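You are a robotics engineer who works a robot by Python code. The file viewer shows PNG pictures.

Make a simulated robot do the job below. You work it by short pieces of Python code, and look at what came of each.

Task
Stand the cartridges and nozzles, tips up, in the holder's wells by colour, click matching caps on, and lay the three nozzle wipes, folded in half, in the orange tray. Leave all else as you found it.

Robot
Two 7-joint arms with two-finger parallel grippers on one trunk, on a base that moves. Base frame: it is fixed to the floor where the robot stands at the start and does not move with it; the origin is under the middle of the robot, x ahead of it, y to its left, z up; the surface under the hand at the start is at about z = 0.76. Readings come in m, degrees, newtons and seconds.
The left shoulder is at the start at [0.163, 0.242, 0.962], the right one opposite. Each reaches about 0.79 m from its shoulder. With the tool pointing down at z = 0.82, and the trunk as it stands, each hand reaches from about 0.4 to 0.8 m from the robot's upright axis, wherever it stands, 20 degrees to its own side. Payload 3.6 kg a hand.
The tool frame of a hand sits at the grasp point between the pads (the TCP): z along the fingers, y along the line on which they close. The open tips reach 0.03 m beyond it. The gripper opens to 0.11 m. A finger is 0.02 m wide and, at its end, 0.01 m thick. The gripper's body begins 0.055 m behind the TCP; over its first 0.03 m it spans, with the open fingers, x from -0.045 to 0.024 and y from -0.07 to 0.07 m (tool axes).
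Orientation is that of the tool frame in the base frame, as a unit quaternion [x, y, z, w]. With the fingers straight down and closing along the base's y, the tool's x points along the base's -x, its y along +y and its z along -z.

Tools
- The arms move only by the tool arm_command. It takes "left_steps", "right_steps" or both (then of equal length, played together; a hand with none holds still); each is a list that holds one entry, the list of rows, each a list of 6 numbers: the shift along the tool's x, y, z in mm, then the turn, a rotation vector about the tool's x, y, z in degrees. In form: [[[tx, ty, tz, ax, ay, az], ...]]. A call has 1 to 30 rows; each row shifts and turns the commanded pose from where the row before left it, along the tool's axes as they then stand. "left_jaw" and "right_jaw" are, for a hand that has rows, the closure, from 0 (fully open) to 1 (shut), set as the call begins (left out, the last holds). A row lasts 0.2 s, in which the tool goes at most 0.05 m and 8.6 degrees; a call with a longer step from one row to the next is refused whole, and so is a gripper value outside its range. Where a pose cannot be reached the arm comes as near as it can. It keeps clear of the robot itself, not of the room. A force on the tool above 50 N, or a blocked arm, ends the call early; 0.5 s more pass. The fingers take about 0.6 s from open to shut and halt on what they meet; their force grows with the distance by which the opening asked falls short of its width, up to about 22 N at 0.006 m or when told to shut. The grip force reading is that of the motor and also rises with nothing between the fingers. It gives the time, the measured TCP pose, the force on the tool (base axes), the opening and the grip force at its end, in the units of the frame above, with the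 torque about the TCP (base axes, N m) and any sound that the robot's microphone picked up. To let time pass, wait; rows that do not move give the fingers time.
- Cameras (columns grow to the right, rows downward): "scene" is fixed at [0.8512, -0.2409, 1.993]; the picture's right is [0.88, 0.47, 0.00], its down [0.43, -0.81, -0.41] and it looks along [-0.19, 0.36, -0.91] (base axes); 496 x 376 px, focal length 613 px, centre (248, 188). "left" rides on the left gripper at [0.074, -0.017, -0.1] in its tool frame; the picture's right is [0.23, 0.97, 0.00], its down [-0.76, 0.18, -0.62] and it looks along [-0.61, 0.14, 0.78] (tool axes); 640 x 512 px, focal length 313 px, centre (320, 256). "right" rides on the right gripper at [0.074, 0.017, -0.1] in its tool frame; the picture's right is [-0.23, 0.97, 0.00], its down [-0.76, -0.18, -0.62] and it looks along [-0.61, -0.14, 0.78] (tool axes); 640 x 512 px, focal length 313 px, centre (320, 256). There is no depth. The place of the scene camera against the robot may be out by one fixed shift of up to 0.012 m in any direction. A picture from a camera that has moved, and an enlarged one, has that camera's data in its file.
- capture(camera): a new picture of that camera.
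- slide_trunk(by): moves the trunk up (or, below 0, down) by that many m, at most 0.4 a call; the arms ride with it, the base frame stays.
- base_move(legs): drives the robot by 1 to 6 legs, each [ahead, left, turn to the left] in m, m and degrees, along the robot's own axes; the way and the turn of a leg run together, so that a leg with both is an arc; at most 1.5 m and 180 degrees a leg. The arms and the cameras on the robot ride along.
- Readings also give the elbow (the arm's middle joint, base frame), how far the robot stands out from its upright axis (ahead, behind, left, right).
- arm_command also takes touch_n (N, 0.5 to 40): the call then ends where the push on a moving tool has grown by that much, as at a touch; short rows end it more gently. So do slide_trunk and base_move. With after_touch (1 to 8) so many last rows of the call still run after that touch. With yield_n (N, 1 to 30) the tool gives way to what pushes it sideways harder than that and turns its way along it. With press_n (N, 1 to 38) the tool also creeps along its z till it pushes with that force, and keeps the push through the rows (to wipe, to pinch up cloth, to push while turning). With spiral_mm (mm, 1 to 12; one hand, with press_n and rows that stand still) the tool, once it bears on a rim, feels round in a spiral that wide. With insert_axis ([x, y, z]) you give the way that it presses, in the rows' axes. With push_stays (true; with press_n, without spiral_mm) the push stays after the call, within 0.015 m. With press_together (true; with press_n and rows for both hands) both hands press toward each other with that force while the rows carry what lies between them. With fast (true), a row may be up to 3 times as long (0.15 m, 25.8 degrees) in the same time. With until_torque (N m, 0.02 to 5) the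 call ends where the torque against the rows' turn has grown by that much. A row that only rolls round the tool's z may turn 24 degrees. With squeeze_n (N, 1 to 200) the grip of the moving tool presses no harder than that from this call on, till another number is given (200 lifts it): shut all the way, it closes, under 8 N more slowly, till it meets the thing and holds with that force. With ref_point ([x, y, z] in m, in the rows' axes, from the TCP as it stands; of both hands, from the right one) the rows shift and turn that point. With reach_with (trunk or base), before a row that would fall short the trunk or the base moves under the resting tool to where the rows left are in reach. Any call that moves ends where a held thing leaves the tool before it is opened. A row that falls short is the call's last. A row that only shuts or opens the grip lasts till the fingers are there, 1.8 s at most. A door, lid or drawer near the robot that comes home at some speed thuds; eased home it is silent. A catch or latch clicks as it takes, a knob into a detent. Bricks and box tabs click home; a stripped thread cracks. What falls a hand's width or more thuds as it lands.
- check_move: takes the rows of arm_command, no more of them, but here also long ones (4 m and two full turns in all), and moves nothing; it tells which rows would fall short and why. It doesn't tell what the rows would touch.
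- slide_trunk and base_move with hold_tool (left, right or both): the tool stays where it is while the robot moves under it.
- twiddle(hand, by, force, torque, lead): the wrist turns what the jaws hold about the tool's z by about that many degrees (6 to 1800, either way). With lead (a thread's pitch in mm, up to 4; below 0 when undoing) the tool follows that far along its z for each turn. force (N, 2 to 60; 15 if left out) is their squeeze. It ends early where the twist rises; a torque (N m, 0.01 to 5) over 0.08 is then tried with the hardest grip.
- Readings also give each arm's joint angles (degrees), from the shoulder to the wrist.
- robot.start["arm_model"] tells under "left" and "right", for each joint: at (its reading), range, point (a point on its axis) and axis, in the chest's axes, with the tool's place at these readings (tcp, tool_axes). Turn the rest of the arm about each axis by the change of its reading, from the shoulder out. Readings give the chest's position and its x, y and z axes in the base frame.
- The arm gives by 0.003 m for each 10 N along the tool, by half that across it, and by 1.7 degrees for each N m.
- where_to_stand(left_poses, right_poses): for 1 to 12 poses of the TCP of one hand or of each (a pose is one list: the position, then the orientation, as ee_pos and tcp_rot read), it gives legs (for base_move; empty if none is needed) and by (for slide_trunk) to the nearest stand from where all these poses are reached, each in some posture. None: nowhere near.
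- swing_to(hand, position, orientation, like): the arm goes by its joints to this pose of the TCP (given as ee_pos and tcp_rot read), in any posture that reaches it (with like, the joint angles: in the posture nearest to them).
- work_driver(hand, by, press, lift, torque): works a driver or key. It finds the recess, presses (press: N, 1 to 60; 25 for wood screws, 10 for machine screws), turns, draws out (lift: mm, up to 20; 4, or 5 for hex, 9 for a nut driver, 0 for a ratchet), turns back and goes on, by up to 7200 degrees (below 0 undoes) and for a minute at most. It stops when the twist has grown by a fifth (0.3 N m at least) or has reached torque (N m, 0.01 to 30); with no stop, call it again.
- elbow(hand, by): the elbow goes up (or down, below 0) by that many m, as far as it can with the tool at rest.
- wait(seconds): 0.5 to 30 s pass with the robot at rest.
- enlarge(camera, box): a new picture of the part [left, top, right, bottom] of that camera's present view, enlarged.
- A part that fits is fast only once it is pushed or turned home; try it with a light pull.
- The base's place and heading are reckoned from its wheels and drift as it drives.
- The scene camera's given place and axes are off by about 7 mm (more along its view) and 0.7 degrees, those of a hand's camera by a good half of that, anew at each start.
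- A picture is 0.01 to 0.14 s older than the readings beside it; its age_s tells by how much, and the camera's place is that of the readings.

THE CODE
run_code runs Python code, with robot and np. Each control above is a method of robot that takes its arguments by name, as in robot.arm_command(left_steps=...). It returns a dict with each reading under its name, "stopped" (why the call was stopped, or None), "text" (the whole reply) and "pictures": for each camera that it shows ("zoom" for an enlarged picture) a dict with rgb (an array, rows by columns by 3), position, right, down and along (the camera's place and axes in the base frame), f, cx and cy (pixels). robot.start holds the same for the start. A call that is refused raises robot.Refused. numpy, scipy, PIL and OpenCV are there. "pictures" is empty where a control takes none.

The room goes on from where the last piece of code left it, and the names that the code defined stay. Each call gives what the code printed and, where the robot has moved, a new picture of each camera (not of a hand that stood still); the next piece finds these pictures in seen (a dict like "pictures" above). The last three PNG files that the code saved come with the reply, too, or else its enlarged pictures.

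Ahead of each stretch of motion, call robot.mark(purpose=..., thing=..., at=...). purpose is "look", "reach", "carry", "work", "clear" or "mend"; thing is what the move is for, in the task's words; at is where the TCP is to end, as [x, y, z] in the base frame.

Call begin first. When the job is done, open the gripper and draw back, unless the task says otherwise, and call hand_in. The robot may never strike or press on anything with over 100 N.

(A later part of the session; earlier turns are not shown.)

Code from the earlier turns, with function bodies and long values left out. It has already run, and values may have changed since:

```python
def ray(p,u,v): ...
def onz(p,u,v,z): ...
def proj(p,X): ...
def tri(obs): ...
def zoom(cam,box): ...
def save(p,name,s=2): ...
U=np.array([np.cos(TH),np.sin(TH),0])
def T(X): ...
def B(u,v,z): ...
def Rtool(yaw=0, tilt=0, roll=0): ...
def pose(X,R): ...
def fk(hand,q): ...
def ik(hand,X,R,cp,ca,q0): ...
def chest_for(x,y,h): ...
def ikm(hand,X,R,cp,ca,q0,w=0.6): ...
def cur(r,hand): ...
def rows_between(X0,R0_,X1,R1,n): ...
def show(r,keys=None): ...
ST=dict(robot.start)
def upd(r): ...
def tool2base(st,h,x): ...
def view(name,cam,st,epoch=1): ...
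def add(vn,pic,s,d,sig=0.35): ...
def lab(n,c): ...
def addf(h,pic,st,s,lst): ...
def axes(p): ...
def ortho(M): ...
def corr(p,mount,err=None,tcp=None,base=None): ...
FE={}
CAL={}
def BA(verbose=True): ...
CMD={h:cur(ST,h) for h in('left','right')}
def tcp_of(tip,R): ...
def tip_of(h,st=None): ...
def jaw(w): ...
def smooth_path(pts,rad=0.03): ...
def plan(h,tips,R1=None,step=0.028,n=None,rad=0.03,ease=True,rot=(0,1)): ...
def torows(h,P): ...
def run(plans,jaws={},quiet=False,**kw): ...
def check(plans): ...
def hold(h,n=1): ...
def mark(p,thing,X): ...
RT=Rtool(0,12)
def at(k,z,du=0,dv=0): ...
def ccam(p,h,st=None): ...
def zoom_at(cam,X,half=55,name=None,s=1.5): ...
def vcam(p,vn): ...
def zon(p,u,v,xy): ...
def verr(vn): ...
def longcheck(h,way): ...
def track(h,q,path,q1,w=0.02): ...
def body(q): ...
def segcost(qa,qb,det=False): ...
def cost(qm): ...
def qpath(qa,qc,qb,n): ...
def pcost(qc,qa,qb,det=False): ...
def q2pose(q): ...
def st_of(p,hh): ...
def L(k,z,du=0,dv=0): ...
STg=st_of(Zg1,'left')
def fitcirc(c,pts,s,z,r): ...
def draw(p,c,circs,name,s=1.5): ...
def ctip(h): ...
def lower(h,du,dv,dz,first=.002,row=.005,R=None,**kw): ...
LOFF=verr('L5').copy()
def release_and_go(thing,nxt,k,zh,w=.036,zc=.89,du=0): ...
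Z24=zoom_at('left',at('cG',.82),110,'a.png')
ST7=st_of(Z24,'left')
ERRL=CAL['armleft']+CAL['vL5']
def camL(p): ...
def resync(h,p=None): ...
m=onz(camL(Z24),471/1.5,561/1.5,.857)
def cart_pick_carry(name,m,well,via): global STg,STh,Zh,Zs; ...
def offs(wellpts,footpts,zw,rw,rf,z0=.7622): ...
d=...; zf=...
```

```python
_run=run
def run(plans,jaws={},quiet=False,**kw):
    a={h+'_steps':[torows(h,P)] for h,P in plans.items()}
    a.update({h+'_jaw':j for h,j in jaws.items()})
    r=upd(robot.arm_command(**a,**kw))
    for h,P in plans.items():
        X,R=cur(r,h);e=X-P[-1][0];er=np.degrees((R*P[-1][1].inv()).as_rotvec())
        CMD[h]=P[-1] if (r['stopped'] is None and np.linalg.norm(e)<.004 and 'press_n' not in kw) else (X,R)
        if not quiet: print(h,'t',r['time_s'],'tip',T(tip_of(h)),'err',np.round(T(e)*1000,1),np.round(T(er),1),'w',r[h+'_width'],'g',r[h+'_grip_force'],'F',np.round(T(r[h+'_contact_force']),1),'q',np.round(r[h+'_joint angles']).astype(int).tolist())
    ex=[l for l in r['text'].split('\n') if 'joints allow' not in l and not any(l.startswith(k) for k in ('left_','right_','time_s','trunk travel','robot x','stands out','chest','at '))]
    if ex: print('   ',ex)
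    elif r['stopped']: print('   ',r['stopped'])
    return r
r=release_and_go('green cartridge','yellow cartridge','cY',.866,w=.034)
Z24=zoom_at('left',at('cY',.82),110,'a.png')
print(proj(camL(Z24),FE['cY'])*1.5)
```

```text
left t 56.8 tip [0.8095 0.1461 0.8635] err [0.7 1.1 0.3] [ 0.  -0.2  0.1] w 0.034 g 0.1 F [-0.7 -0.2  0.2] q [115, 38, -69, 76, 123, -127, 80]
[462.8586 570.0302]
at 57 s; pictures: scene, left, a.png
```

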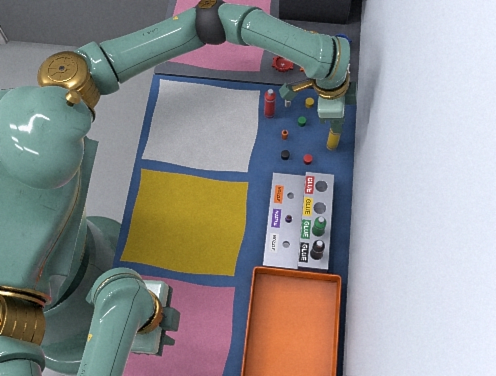

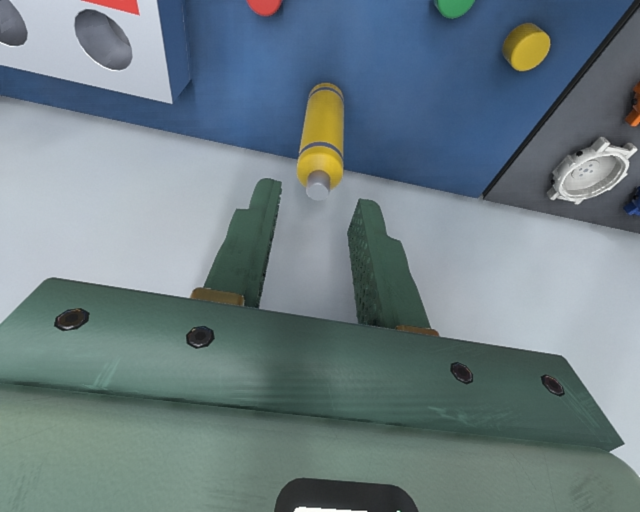

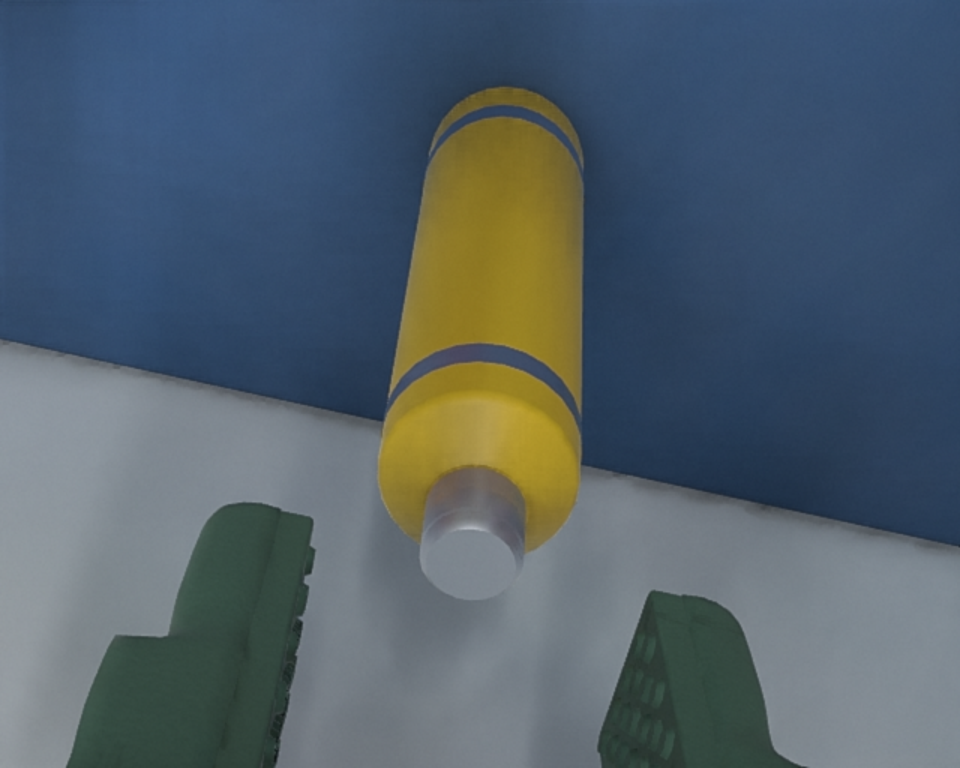

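```python
m=onz(camL(Z24),470/1.5,564/1.5,.857);print(T(m),T(FE['cY']))
resync('left',Z24)
cart_pick_carry('yellow cartridge',m,'wY',[])
```

```text
[0.8067 0.1446 0.857 ] [0.8078 0.144  0.857 ]
left t 59.1 tip [0.8069 0.1452 0.8165] err [-0.7 -0.3 -0.6] [-0.   0.1 -0. ] w 0.023 g 14.2 F [-0.5 -0.2  0.2] q [108, 39, -67, 80, 116, -122, 79]
left t 61.9 tip [ 0.7889 -0.0232  0.8615] err [-1.3 -0.2 -0.2] [ 0.1 -0.   0.1] w 0.023 g 14.5 F [ 0.1  0.2 -0.1] q [118, 19, -75, 77, 124, -125, 99]
at 62 s; pictures: scene, left, a.png, b.png
```

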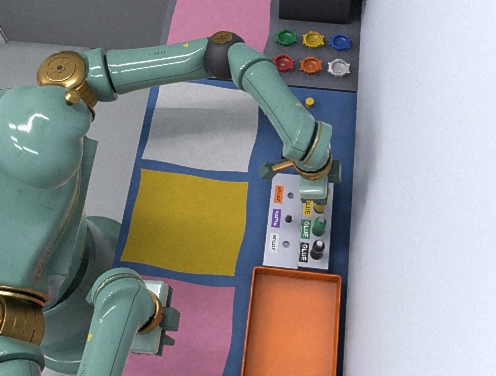

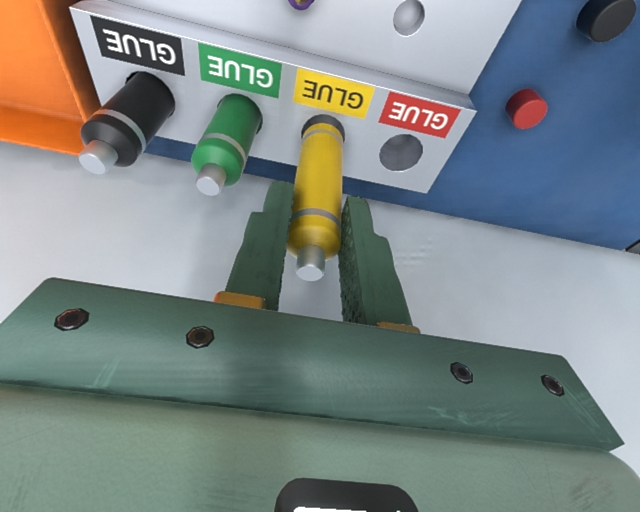

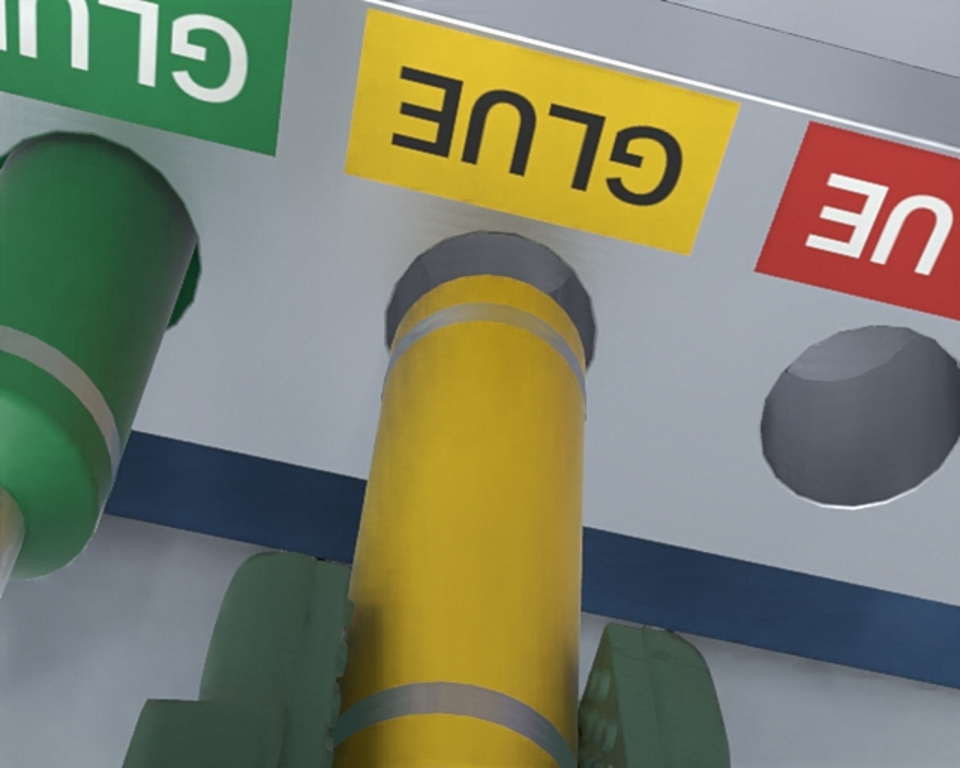

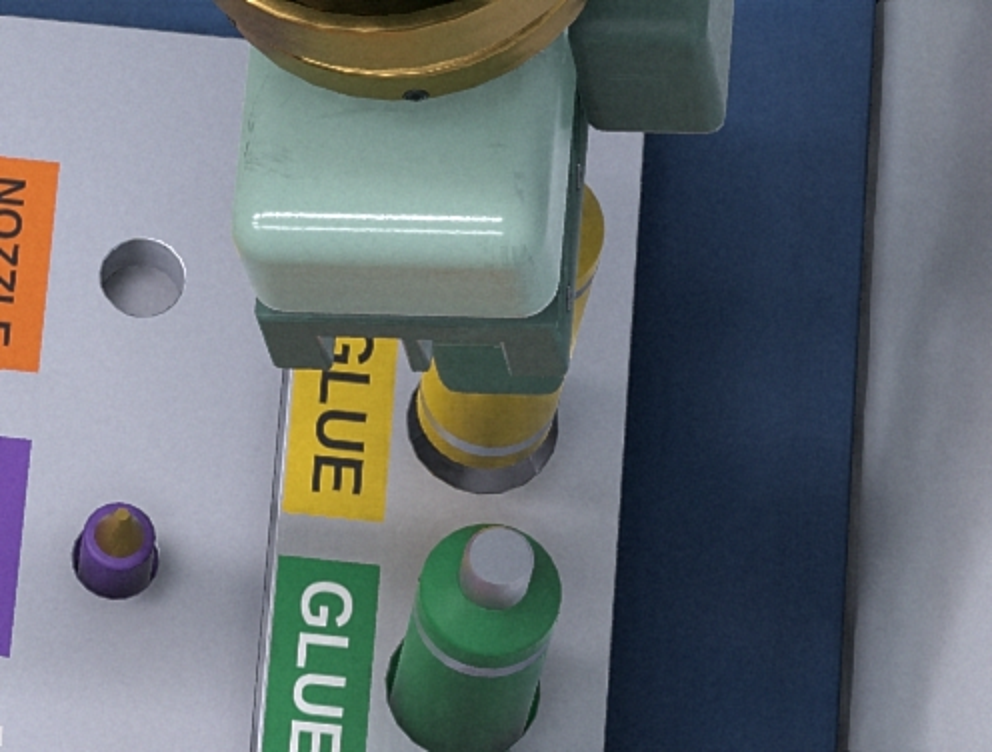

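```python
d,zf=offs([(386,320),(407,266),(490,231),(569,270),(597,332)],[(398,326),(436,285),(490,275),(545,295),(576,333)],.799,.0132,.0118)
if np.abs(d).max()<.002:
    r=lower('left',d[0],d[1],zf-.7675+.002,touch_n=3)
    if tip_of('left')[2]<.8245:
        r=release_and_go('yellow cartridge','red cartridge','cR',.866,w=.034)
        Z24=zoom_at('left',at('cR',.82),110,'a.png')
        print(proj(camL(Z24),FE['cR'])*1.5)
```

```text
well (array([ 0.7889, -0.0239]), array([-0.1,  0.1,  0.1, -0.3,  0.2])) foot (array([ 0.7886, -0.0241]), array([-0.1,  0.1, -0. , -0.1, -0. ])) zf 0.8071 shift mm [0.3 0.2]
left t 64.4 tip [ 0.79   -0.0229  0.823 ] err [-0.5 -0.1  2.9] [ 0.1 -0.  -0. ] w 0.023 g 14.9 F [-0.5 -0.4  0.1] q [113, 20, -75, 79, 118, -121, 98]
    ["stopped in row 9 (left hand): the force on the tool changed by as much as was asked; the commanded pose now lies on the row's line, as far along as the tool got"]
left t 68.0 tip [0.6611 0.2117 0.8623] err [ 0.2  1.1 -0.8] [-0.1  0.1  0.1] w 0.034 g 0.0 F [-0.4 -0.5  0.1] q [116, 67, -72, 114, 135, -125, 89]
[462.3736 567.1925]
at 68 s; pictures: scene, left, a.png
```

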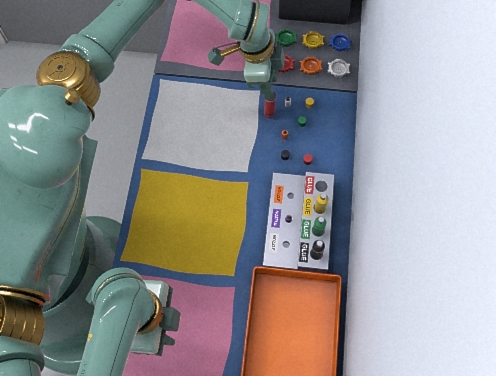

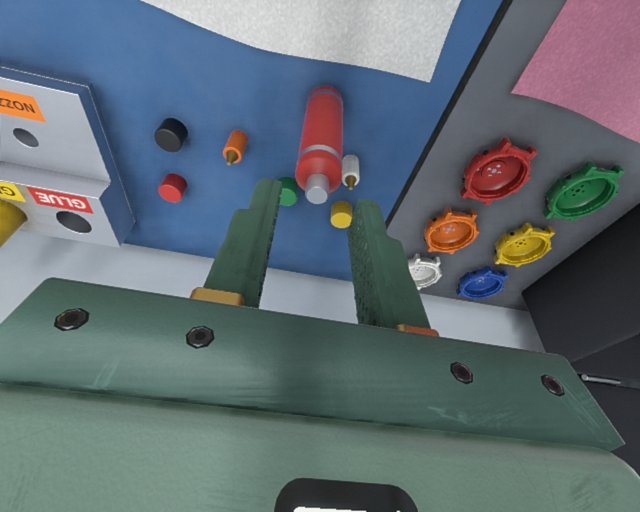

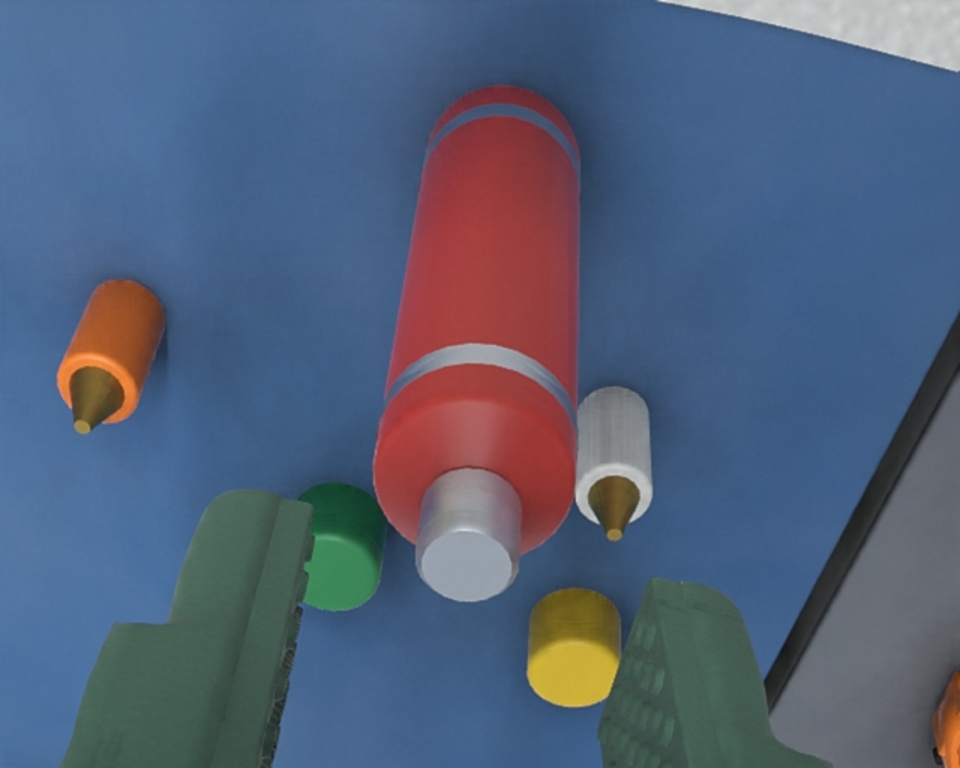

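```python
m=onz(camL(Z24),466/1.5,566/1.5,.857);print(T(m),T(FE['cR']))
print('nO',T(onz(camL(Z24),82/1.5,427/1.5,.7945)),T(FE['nO']),'nW',T(onz(camL(Z24),614/1.5,535/1.5,.7945)),T(FE['nW']))
cart_pick_carry('red cartridge',m,'wR',[])
```

```text
[0.6597 0.2101 0.857 ] [0.66   0.2097 0.857 ]
nO [0.6997 0.1531 0.7945] [0.7003 0.1529 0.7945] nW [0.6986 0.2394 0.7945] [0.6992 0.2392 0.7945]
left t 69.9 tip [0.6602 0.2114 0.8173] err [-0.4  0.3  0.2] [-0.   0.1  0.1] w 0.023 g 14.6 F [ 0.2 -0.1  1.9] q [108, 69, -69, 117, 126, -119, 86]
left t 73.0 tip [0.7901 0.0271 0.8618] err [-0.1  0.2  0.1] [ 0.1 -0.  -0. ] w 0.023 g 14.4 F [-0.4 -0.2 -0.3] q [117, 26, -74, 80, 124, -125, 96]
at 73 s; pictures: scene, left, a.png, b.png
```

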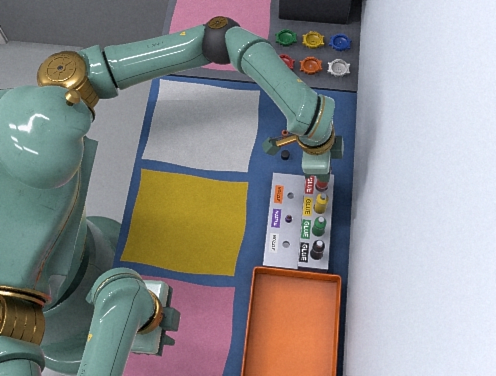

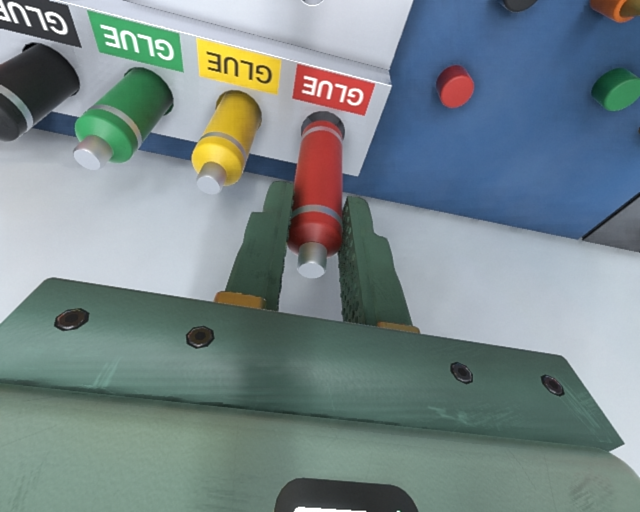

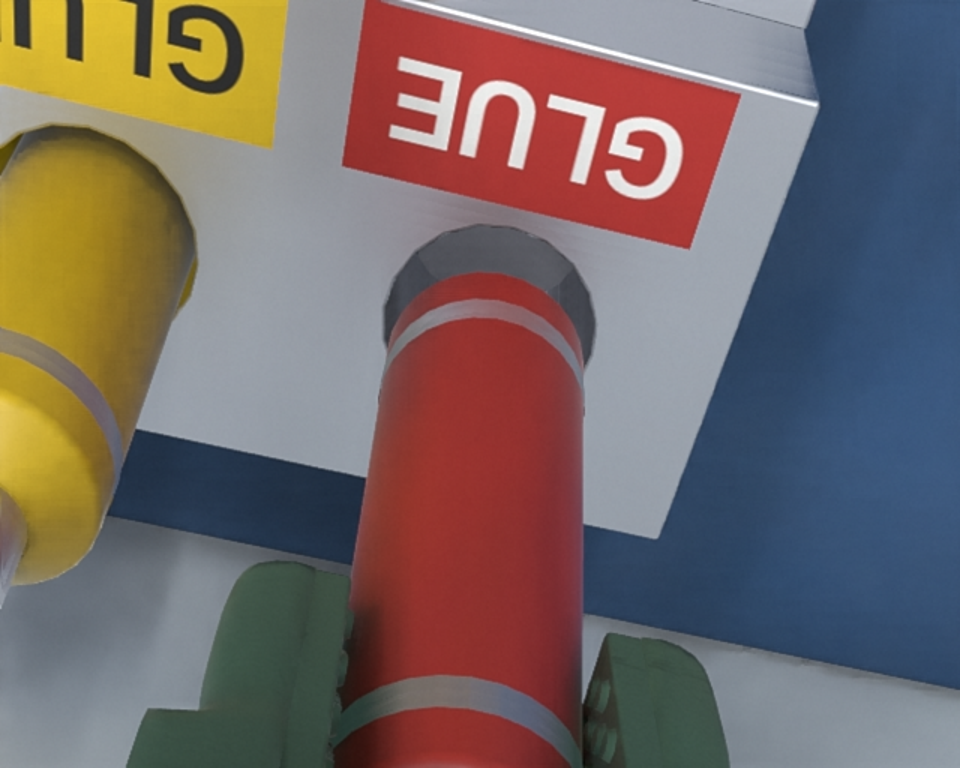

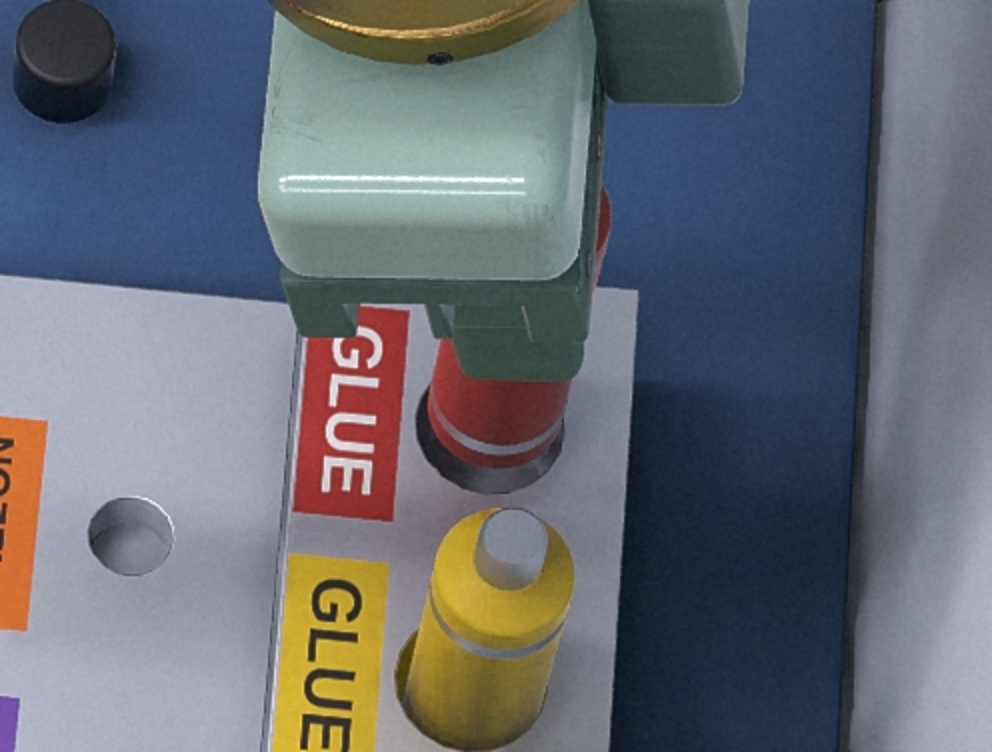

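```python
d,zf=offs([(384,315),(406,259),(490,224),(569,264),(596,326)],[(397,324),(436,283),(490,272),(543,292),(575,331)],.799,.0132,.0118)
if np.abs(d).max()<.002:
    r=lower('left',d[0],d[1],zf-.7675+.002,touch_n=3)
    if tip_of('left')[2]<.8250:
        t0=ctip('left');mark('clear','red cartridge',tcp_of([t0[0],t0[1],.885],RT))
        run({'left':hold('left')},{'left':jaw(.034)},quiet=True)
        mark('reach','orange nozzle',tcp_of(L('nO',.777),RT))
        up=t0.copy();up[2]=.888;up-=.006*U
        r=run({'left':plan('left',[up,L('nO',.865),L('nO',.804)],RT,rad=.025,step=.028)})
        Z24=zoom_at('left',at('nO',.785),90,'a.png')
        print(proj(camL(Z24),FE['nO'])*1.5)
        Z25=zoom_at('scene',(at('wY',.84)+at('wG',.84))/2,60,'b.png',2)
```

```text
well (array([0.7884, 0.0258]), array([-0.1,  0.1,  0.1, -0.3,  0.1])) foot (array([0.7889, 0.0258]), array([-0.1,  0.1,  0.1, -0.1, -0. ])) zf 0.8065 shift mm [-0.5  0. ]
left t 75.5 tip [0.7892 0.027  0.8229] err [-0.4 -0.1  2.2] [0.2 0.  0.1] w 0.023 g 14.5 F [-0.6 -0.1  0.1] q [112, 27, -74, 83, 119, -121, 94]
    ["stopped in row 9 (left hand): the force on the tool changed by as much as was asked; the commanded pose now lies on the row's line, as far along as the tool got"]
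left t 78.8 tip [0.7019 0.1545 0.8006] err [ 0.7  0.5 -0.6] [ 0.1 -0.   0.1] w 0.034 g 0.1 F [-0.6 -0.2  0.1] q [107, 56, -71, 110, 121, -118, 91]
[470.7929 448.072 ]
at 79 s; pictures: scene, left, a.png, b.png
```

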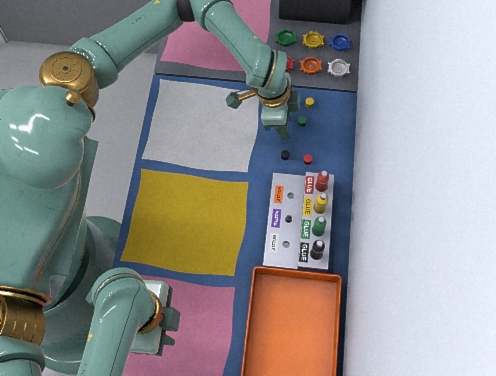

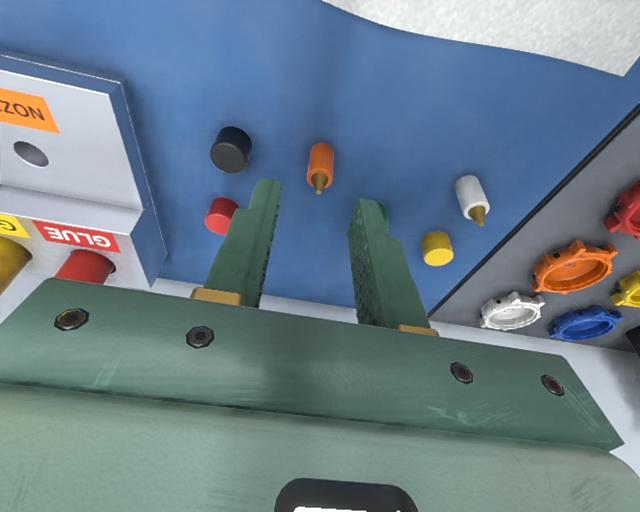

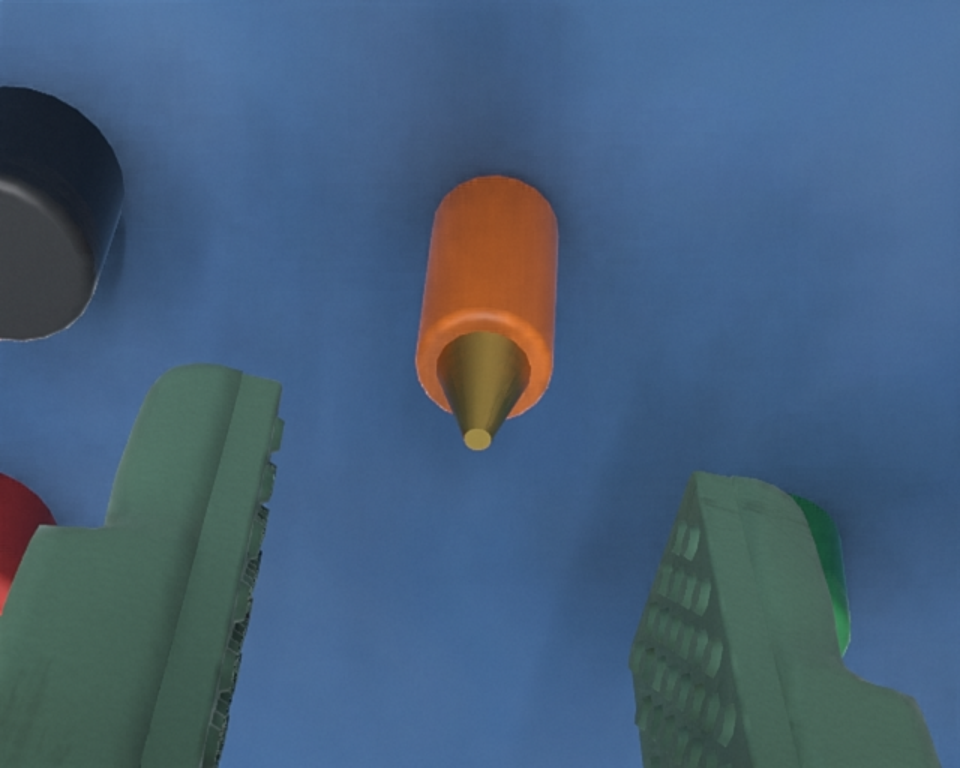

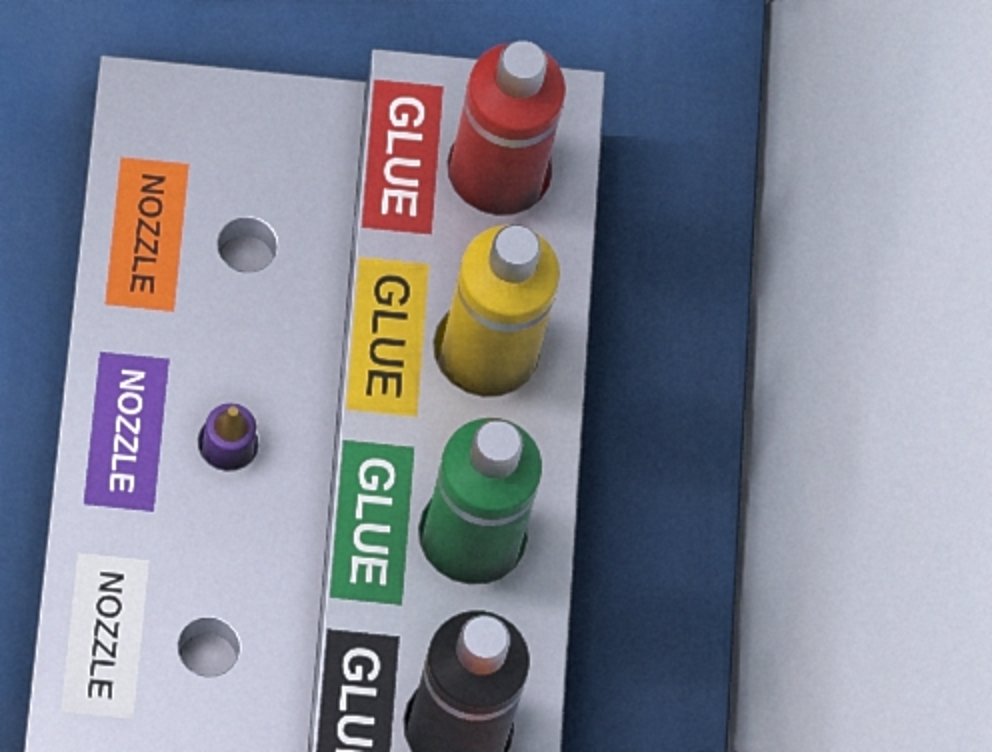

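```python
m=onz(camL(Z24),477/1.5,439/1.5,.7945);print(T(m),T(FE['nO']))
def noz_pick_carry(name,m,well,zc=.812,via=[]):
    global STg,Zh,STh,Zs
    g=np.r_[m[:2],.7768]-LOFF
    mark('reach',name,tcp_of(g,RT))
    run({'left':plan('left',[g],RT,n=3)},quiet=True)
    r=run({'left':hold('left')},{'left':1},squeeze_n=12);STg=dict(ST)
    if abs(r['left_width']-.012)>.003: print('grip?');return
    mark('carry',name,tcp_of(L(well,.783),RT))
    up=g.copy();up[2]=zc
    r=run({'left':plan('left',[up]+via+[L(well,zc+.003),L(well,.7985,0,.0004)],rad=.02,step=.026)})
    Zh=zoom_at('left',at(well,.785),75,'a.png');STh=st_of(Zh,'left')
    Zs=zoom_at('scene',at(well,.79),42,'b.png',2)
noz_pick_carry('orange nozzle',m,'wO')
```

```text
[0.6991 0.1533 0.7945] [0.7003 0.1529 0.7945]
left t 81.1 tip [0.7002 0.1543 0.7739] err [ 0.2  0.1 -0. ] [-0.   0.1 -0. ] w 0.012 g 12.8 F [ 0.1 -0.2  1.4] q [103, 57, -71, 111, 116, -115, 89]
left t 83.4 tip [0.7279 0.0063 0.7954] err [-0.2 -0.2 -0.3] [ 0.1 -0.  -0. ] w 0.012 g 12.2 F [-0.6 -0.1  0.2] q [111, 32, -78, 100, 119, -119, 106]
at 83 s; pictures: scene, left, a.png, b.png
```

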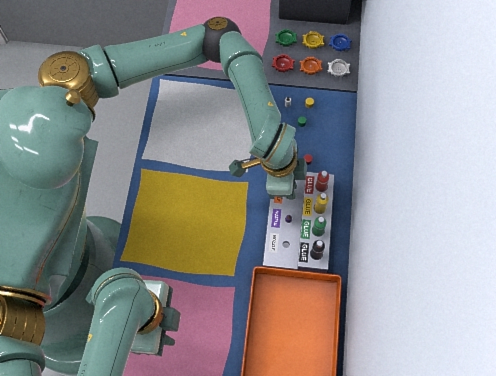

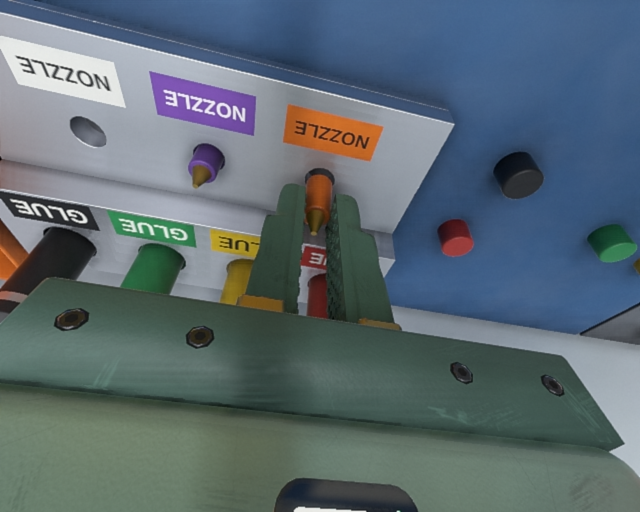

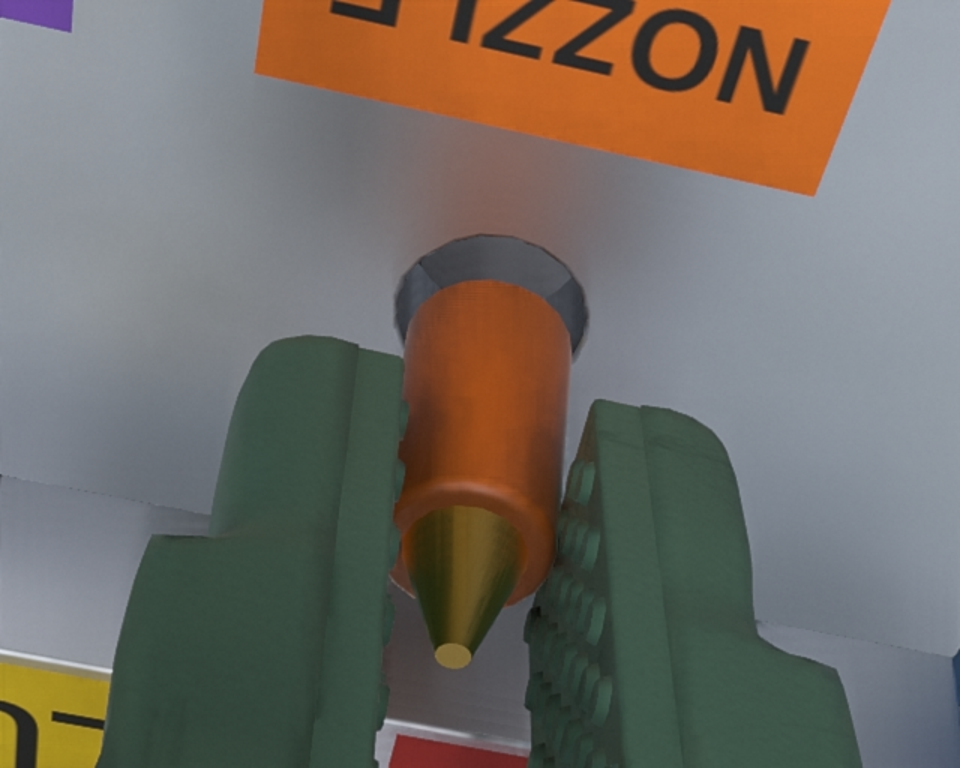

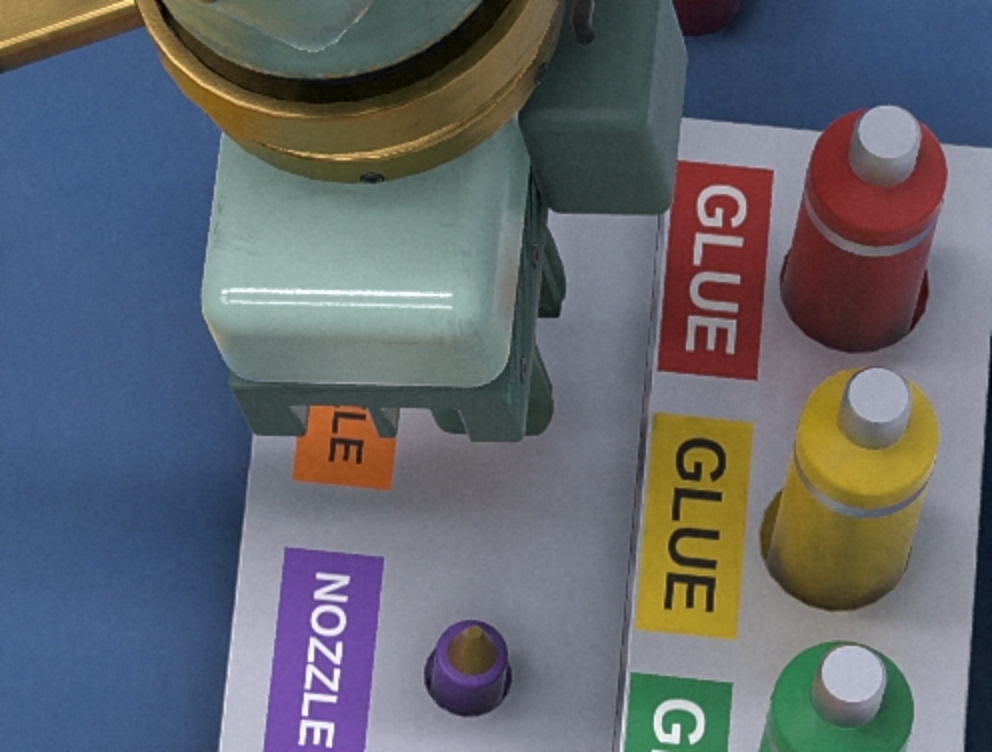

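```python
d,zf=offs([(394,308),(414,263),(490,234),(563,267),(589,320)],[(410,322),(438,290),(487,280),(537,294),(565,325)],.7788,.0076,.0063)
if np.abs(d).max()<.002:
    r=lower('left',d[0],d[1],.0150,row=.004,touch_n=3)
    if tip_of('left')[2]<.783:
        t0=ctip('left');mark('clear','orange nozzle',tcp_of([t0[0],t0[1],.82],RT))
        run({'left':hold('left')},{'left':jaw(.028)},quiet=True)
        mark('reach','white nozzle',tcp_of(L('nW',.777),RT))
        up=t0.copy();up[2]=.826;up-=.004*U
        r=run({'left':plan('left',[up,L('nW',.828),L('nW',.804,-.0007)],RT,rad=.018,step=.028)})
        Z24=zoom_at('left',at('nW',.785),90,'a.png')
        print(proj(camL(Z24),FE['nW'])*1.5)
        Z25=zoom_at('scene',at('wP',.79),60,'b.png',2)
```

```text
well (array([0.7261, 0.0054]), array([ 0. ,  0. ,  0.1, -0.2,  0.2])) foot (array([0.7252, 0.0053]), array([-0. ,  0.1, -0.1,  0. ,  0. ])) zf 0.7838 shift mm [0.9 0.2]
left t 84.9 tip [0.7288 0.0069 0.7805] err [-0.2  0.2 -0.2] [ 0.1 -0.  -0. ] w 0.012 g 12.6 F [-0.4 -0.2  0. ] q [109, 32, -78, 100, 116, -117, 105]
left t 88.3 tip [0.7003 0.2411 0.8005] err [ 1.   1.  -0.6] [-0.2  0.1 -0.1] w 0.028 g 0.0 F [-0.3 -0.3  0. ] q [103, 66, -68, 106, 121, -115, 75]
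[470.5699 443.366 ]
at 88 s; pictures: scene, left, a.png, b.png
```

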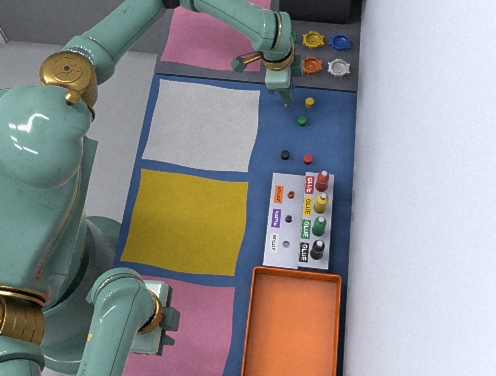

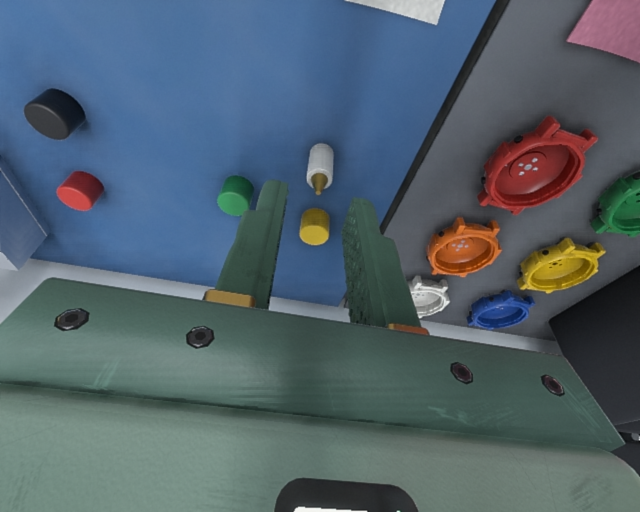

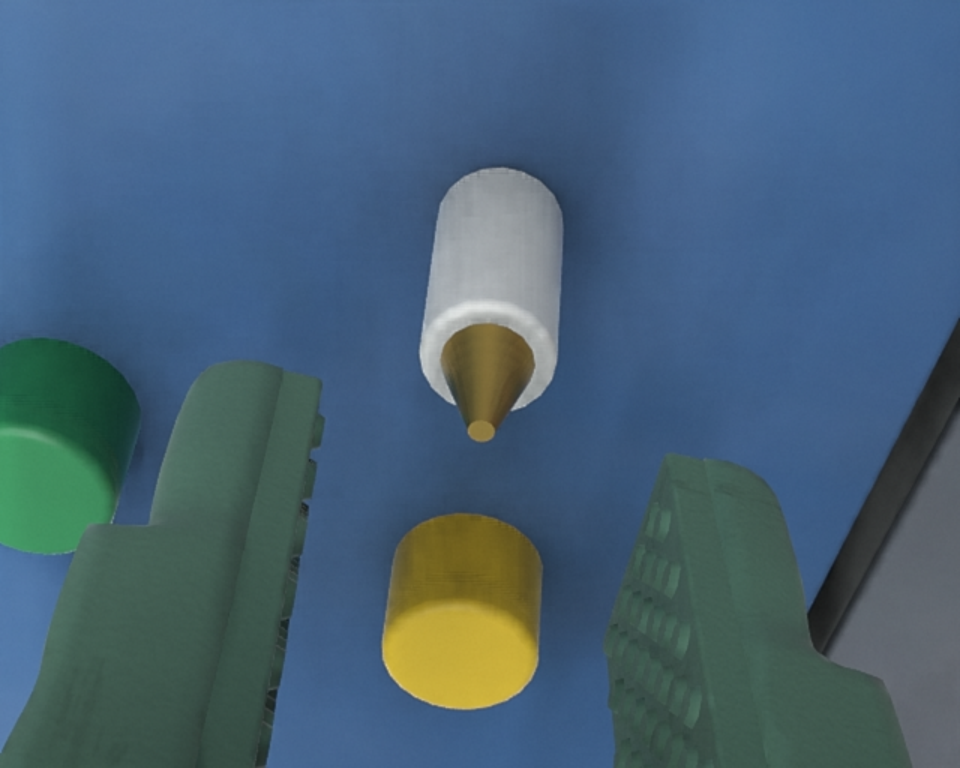

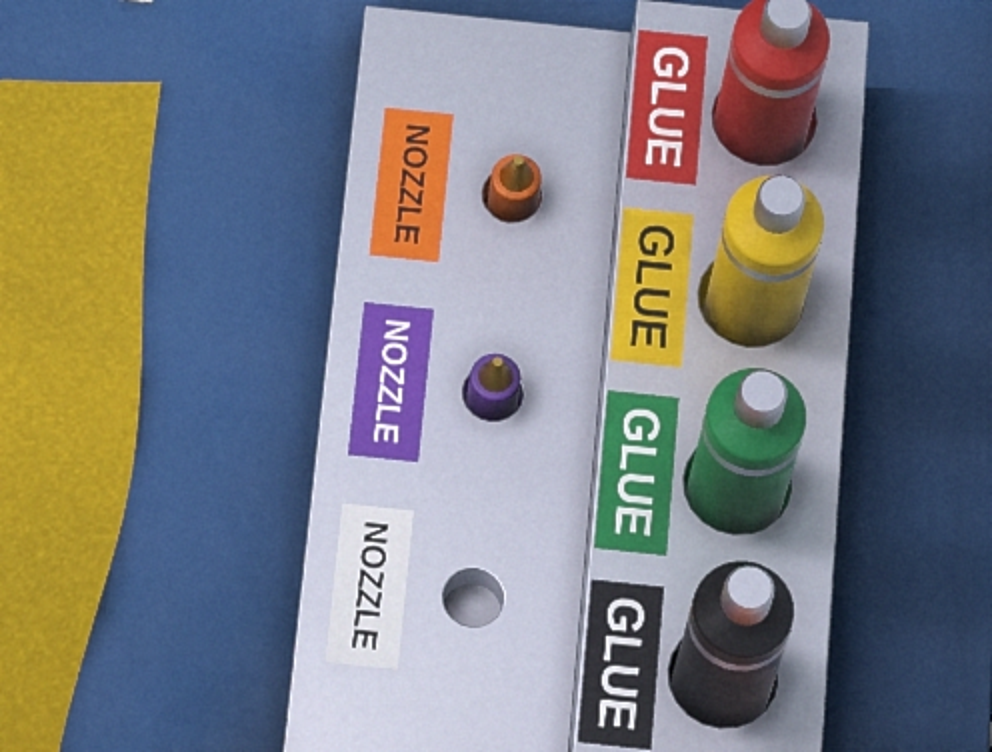

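```python
m=onz(camL(Z24),481/1.5,431/1.5,.7945);print(T(m),T(FE['nW']))
print('kY',T(onz(camL(Z24),461/1.5,659/1.5,.7755)),T(FE['kY']))
noz_pick_carry('white nozzle',m,'wW',zc=.829)
```

```text
[0.6976 0.2399 0.7945] [0.6992 0.2392 0.7945]
kY [0.7476 0.2468 0.7755] [0.7488 0.246  0.7755]
left t 90.9 tip [0.6991 0.2409 0.7733] err [ 0.7  0.2 -0.6] [-0.3  0.3 -0.1] w 0.012 g 12.6 F [ 0.7 -0.1  1. ] q [99, 67, -68, 106, 116, -111, 73]
left t 94.9 tip [ 0.7276 -0.1043  0.7963] err [-0.9 -0.8  0.6] [-0.2 -0.  -0. ] w 0.012 g 11.6 F [-0.2 -0.1  0. ] q [113, 14, -80, 89, 118, -118, 113]
at 95 s; pictures: scene, left, a.png, b.png
```

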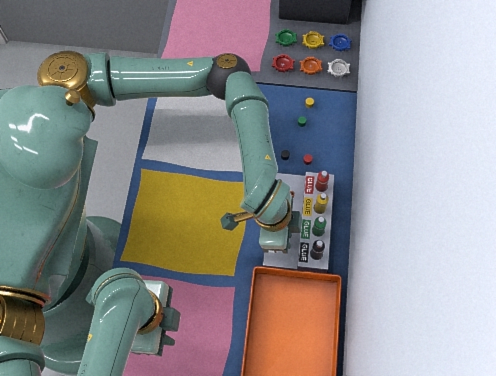

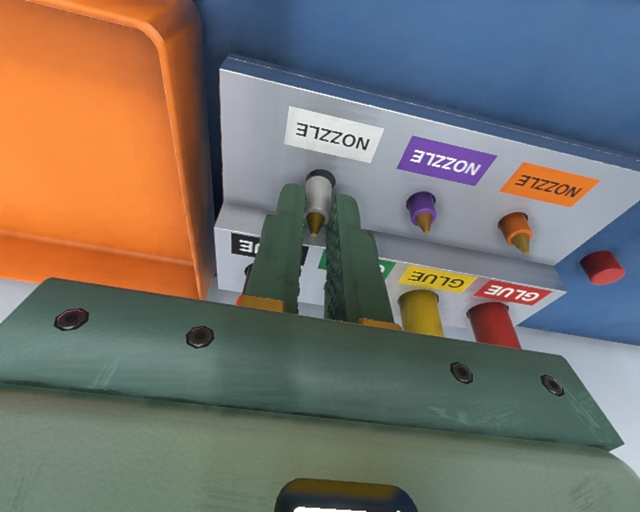

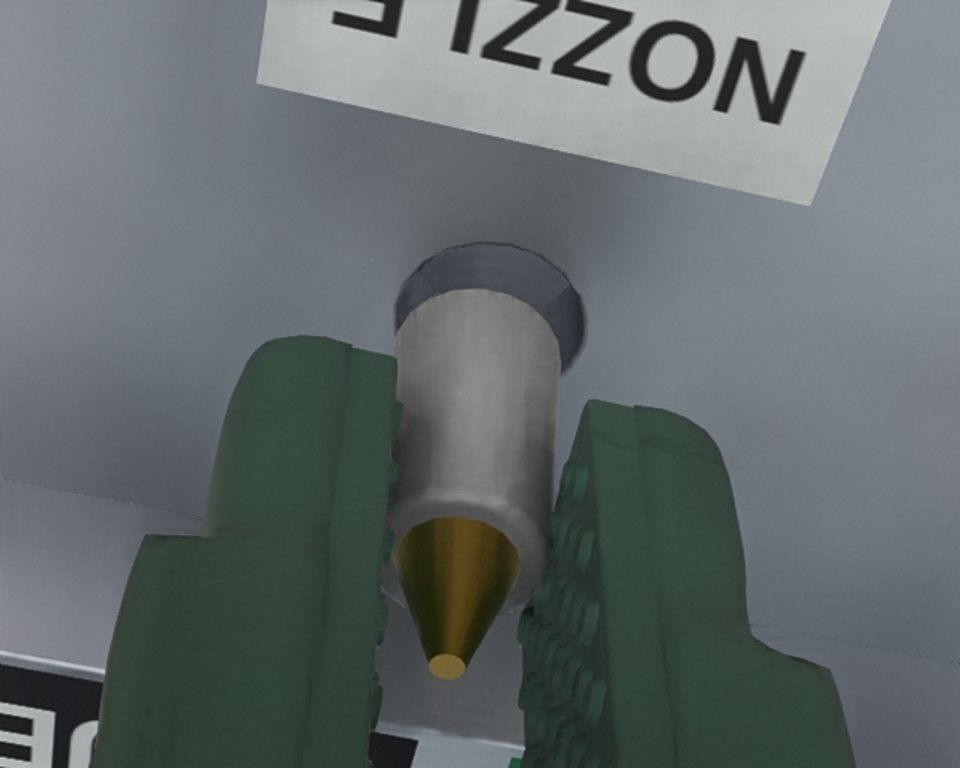

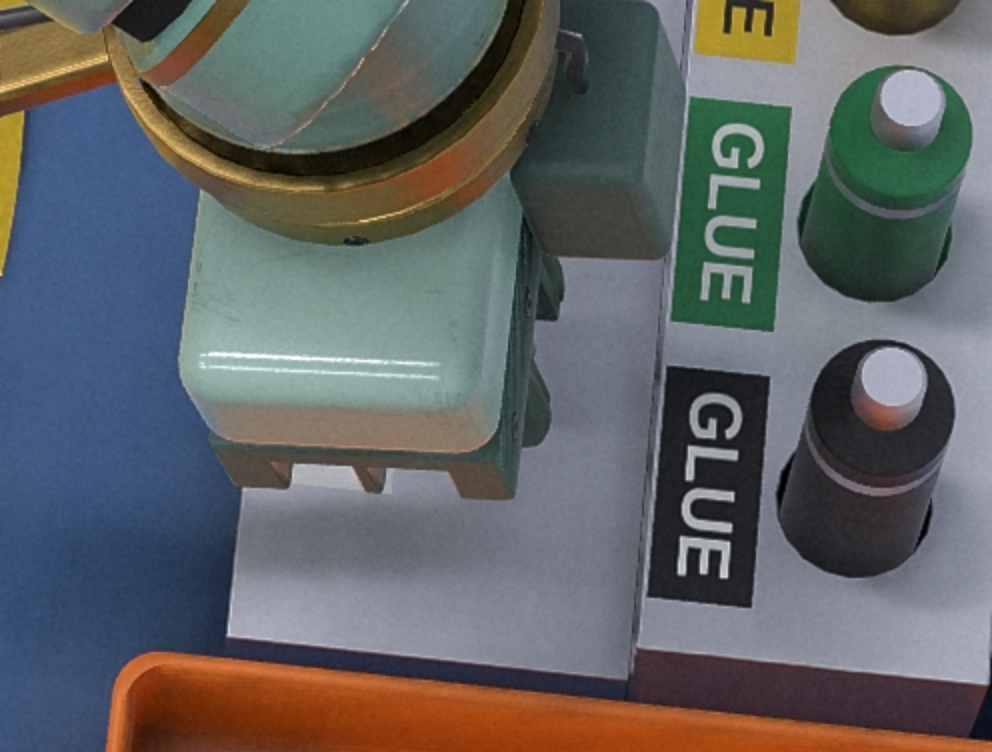

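```python
d,zf=offs([(394,316),(414,271),(488,242),(560,275),(586,328)],[(402,328),(430,299),(478,289),(528,303),(556,335)],.7788,.0076,.0063)
if np.abs(d).max()<.0025:
    r=lower('left',d[0]*.8,d[1],.0158,row=.004,touch_n=3)
    if tip_of('left')[2]<.783:
        t0=ctip('left');mark('clear','white nozzle',tcp_of([t0[0],t0[1],.82],RT))
        run({'left':hold('left')},{'left':jaw(.032)},quiet=True)
        mark('reach','black cap',tcp_of(L('kK',.766),RT))
        up=t0.copy();up[2]=.828;up-=.004*U
        r=run({'left':plan('left',[up,L('kK',.826),L('kK',.786,-.001)],RT,rad=.02,step=.028)})
        Z24=zoom_at('left',at('kK',.775),80,'a.png')
        print(proj(camL(Z24),FE['kK'])*1.5)
        Z25=zoom_at('scene',(at('wY',.84)+at('wG',.84))/2-.02*U,62,'b.png',2)
```

```text
well (array([ 0.727 , -0.1045]), array([-0. ,  0. ,  0.1, -0.2,  0.1])) foot (array([ 0.7251, -0.1054]), array([ 0. ,  0. , -0.1,  0. ,  0. ])) zf 0.7855 shift mm [1.9 0.9]
left t 96.3 tip [ 0.7292 -0.1034  0.7804] err [-0.9 -0.8  0.5] [-0.2 -0.  -0. ] w 0.012 g 11.8 F [-0.4 -0.4 -0.3] q [111, 14, -81, 89, 115, -117, 112]
left t 99.7 tip [0.7057 0.1064 0.7827] err [ 0.   0.  -0.4] [-0.2  0.2 -0.1] w 0.032 g 0.1 F [-0.5 -0.1  0.4] q [106, 49, -74, 110, 118, -117, 97]
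[477.5827 381.271 ]
at 100 s; pictures: scene, left, a.png, b.png
```

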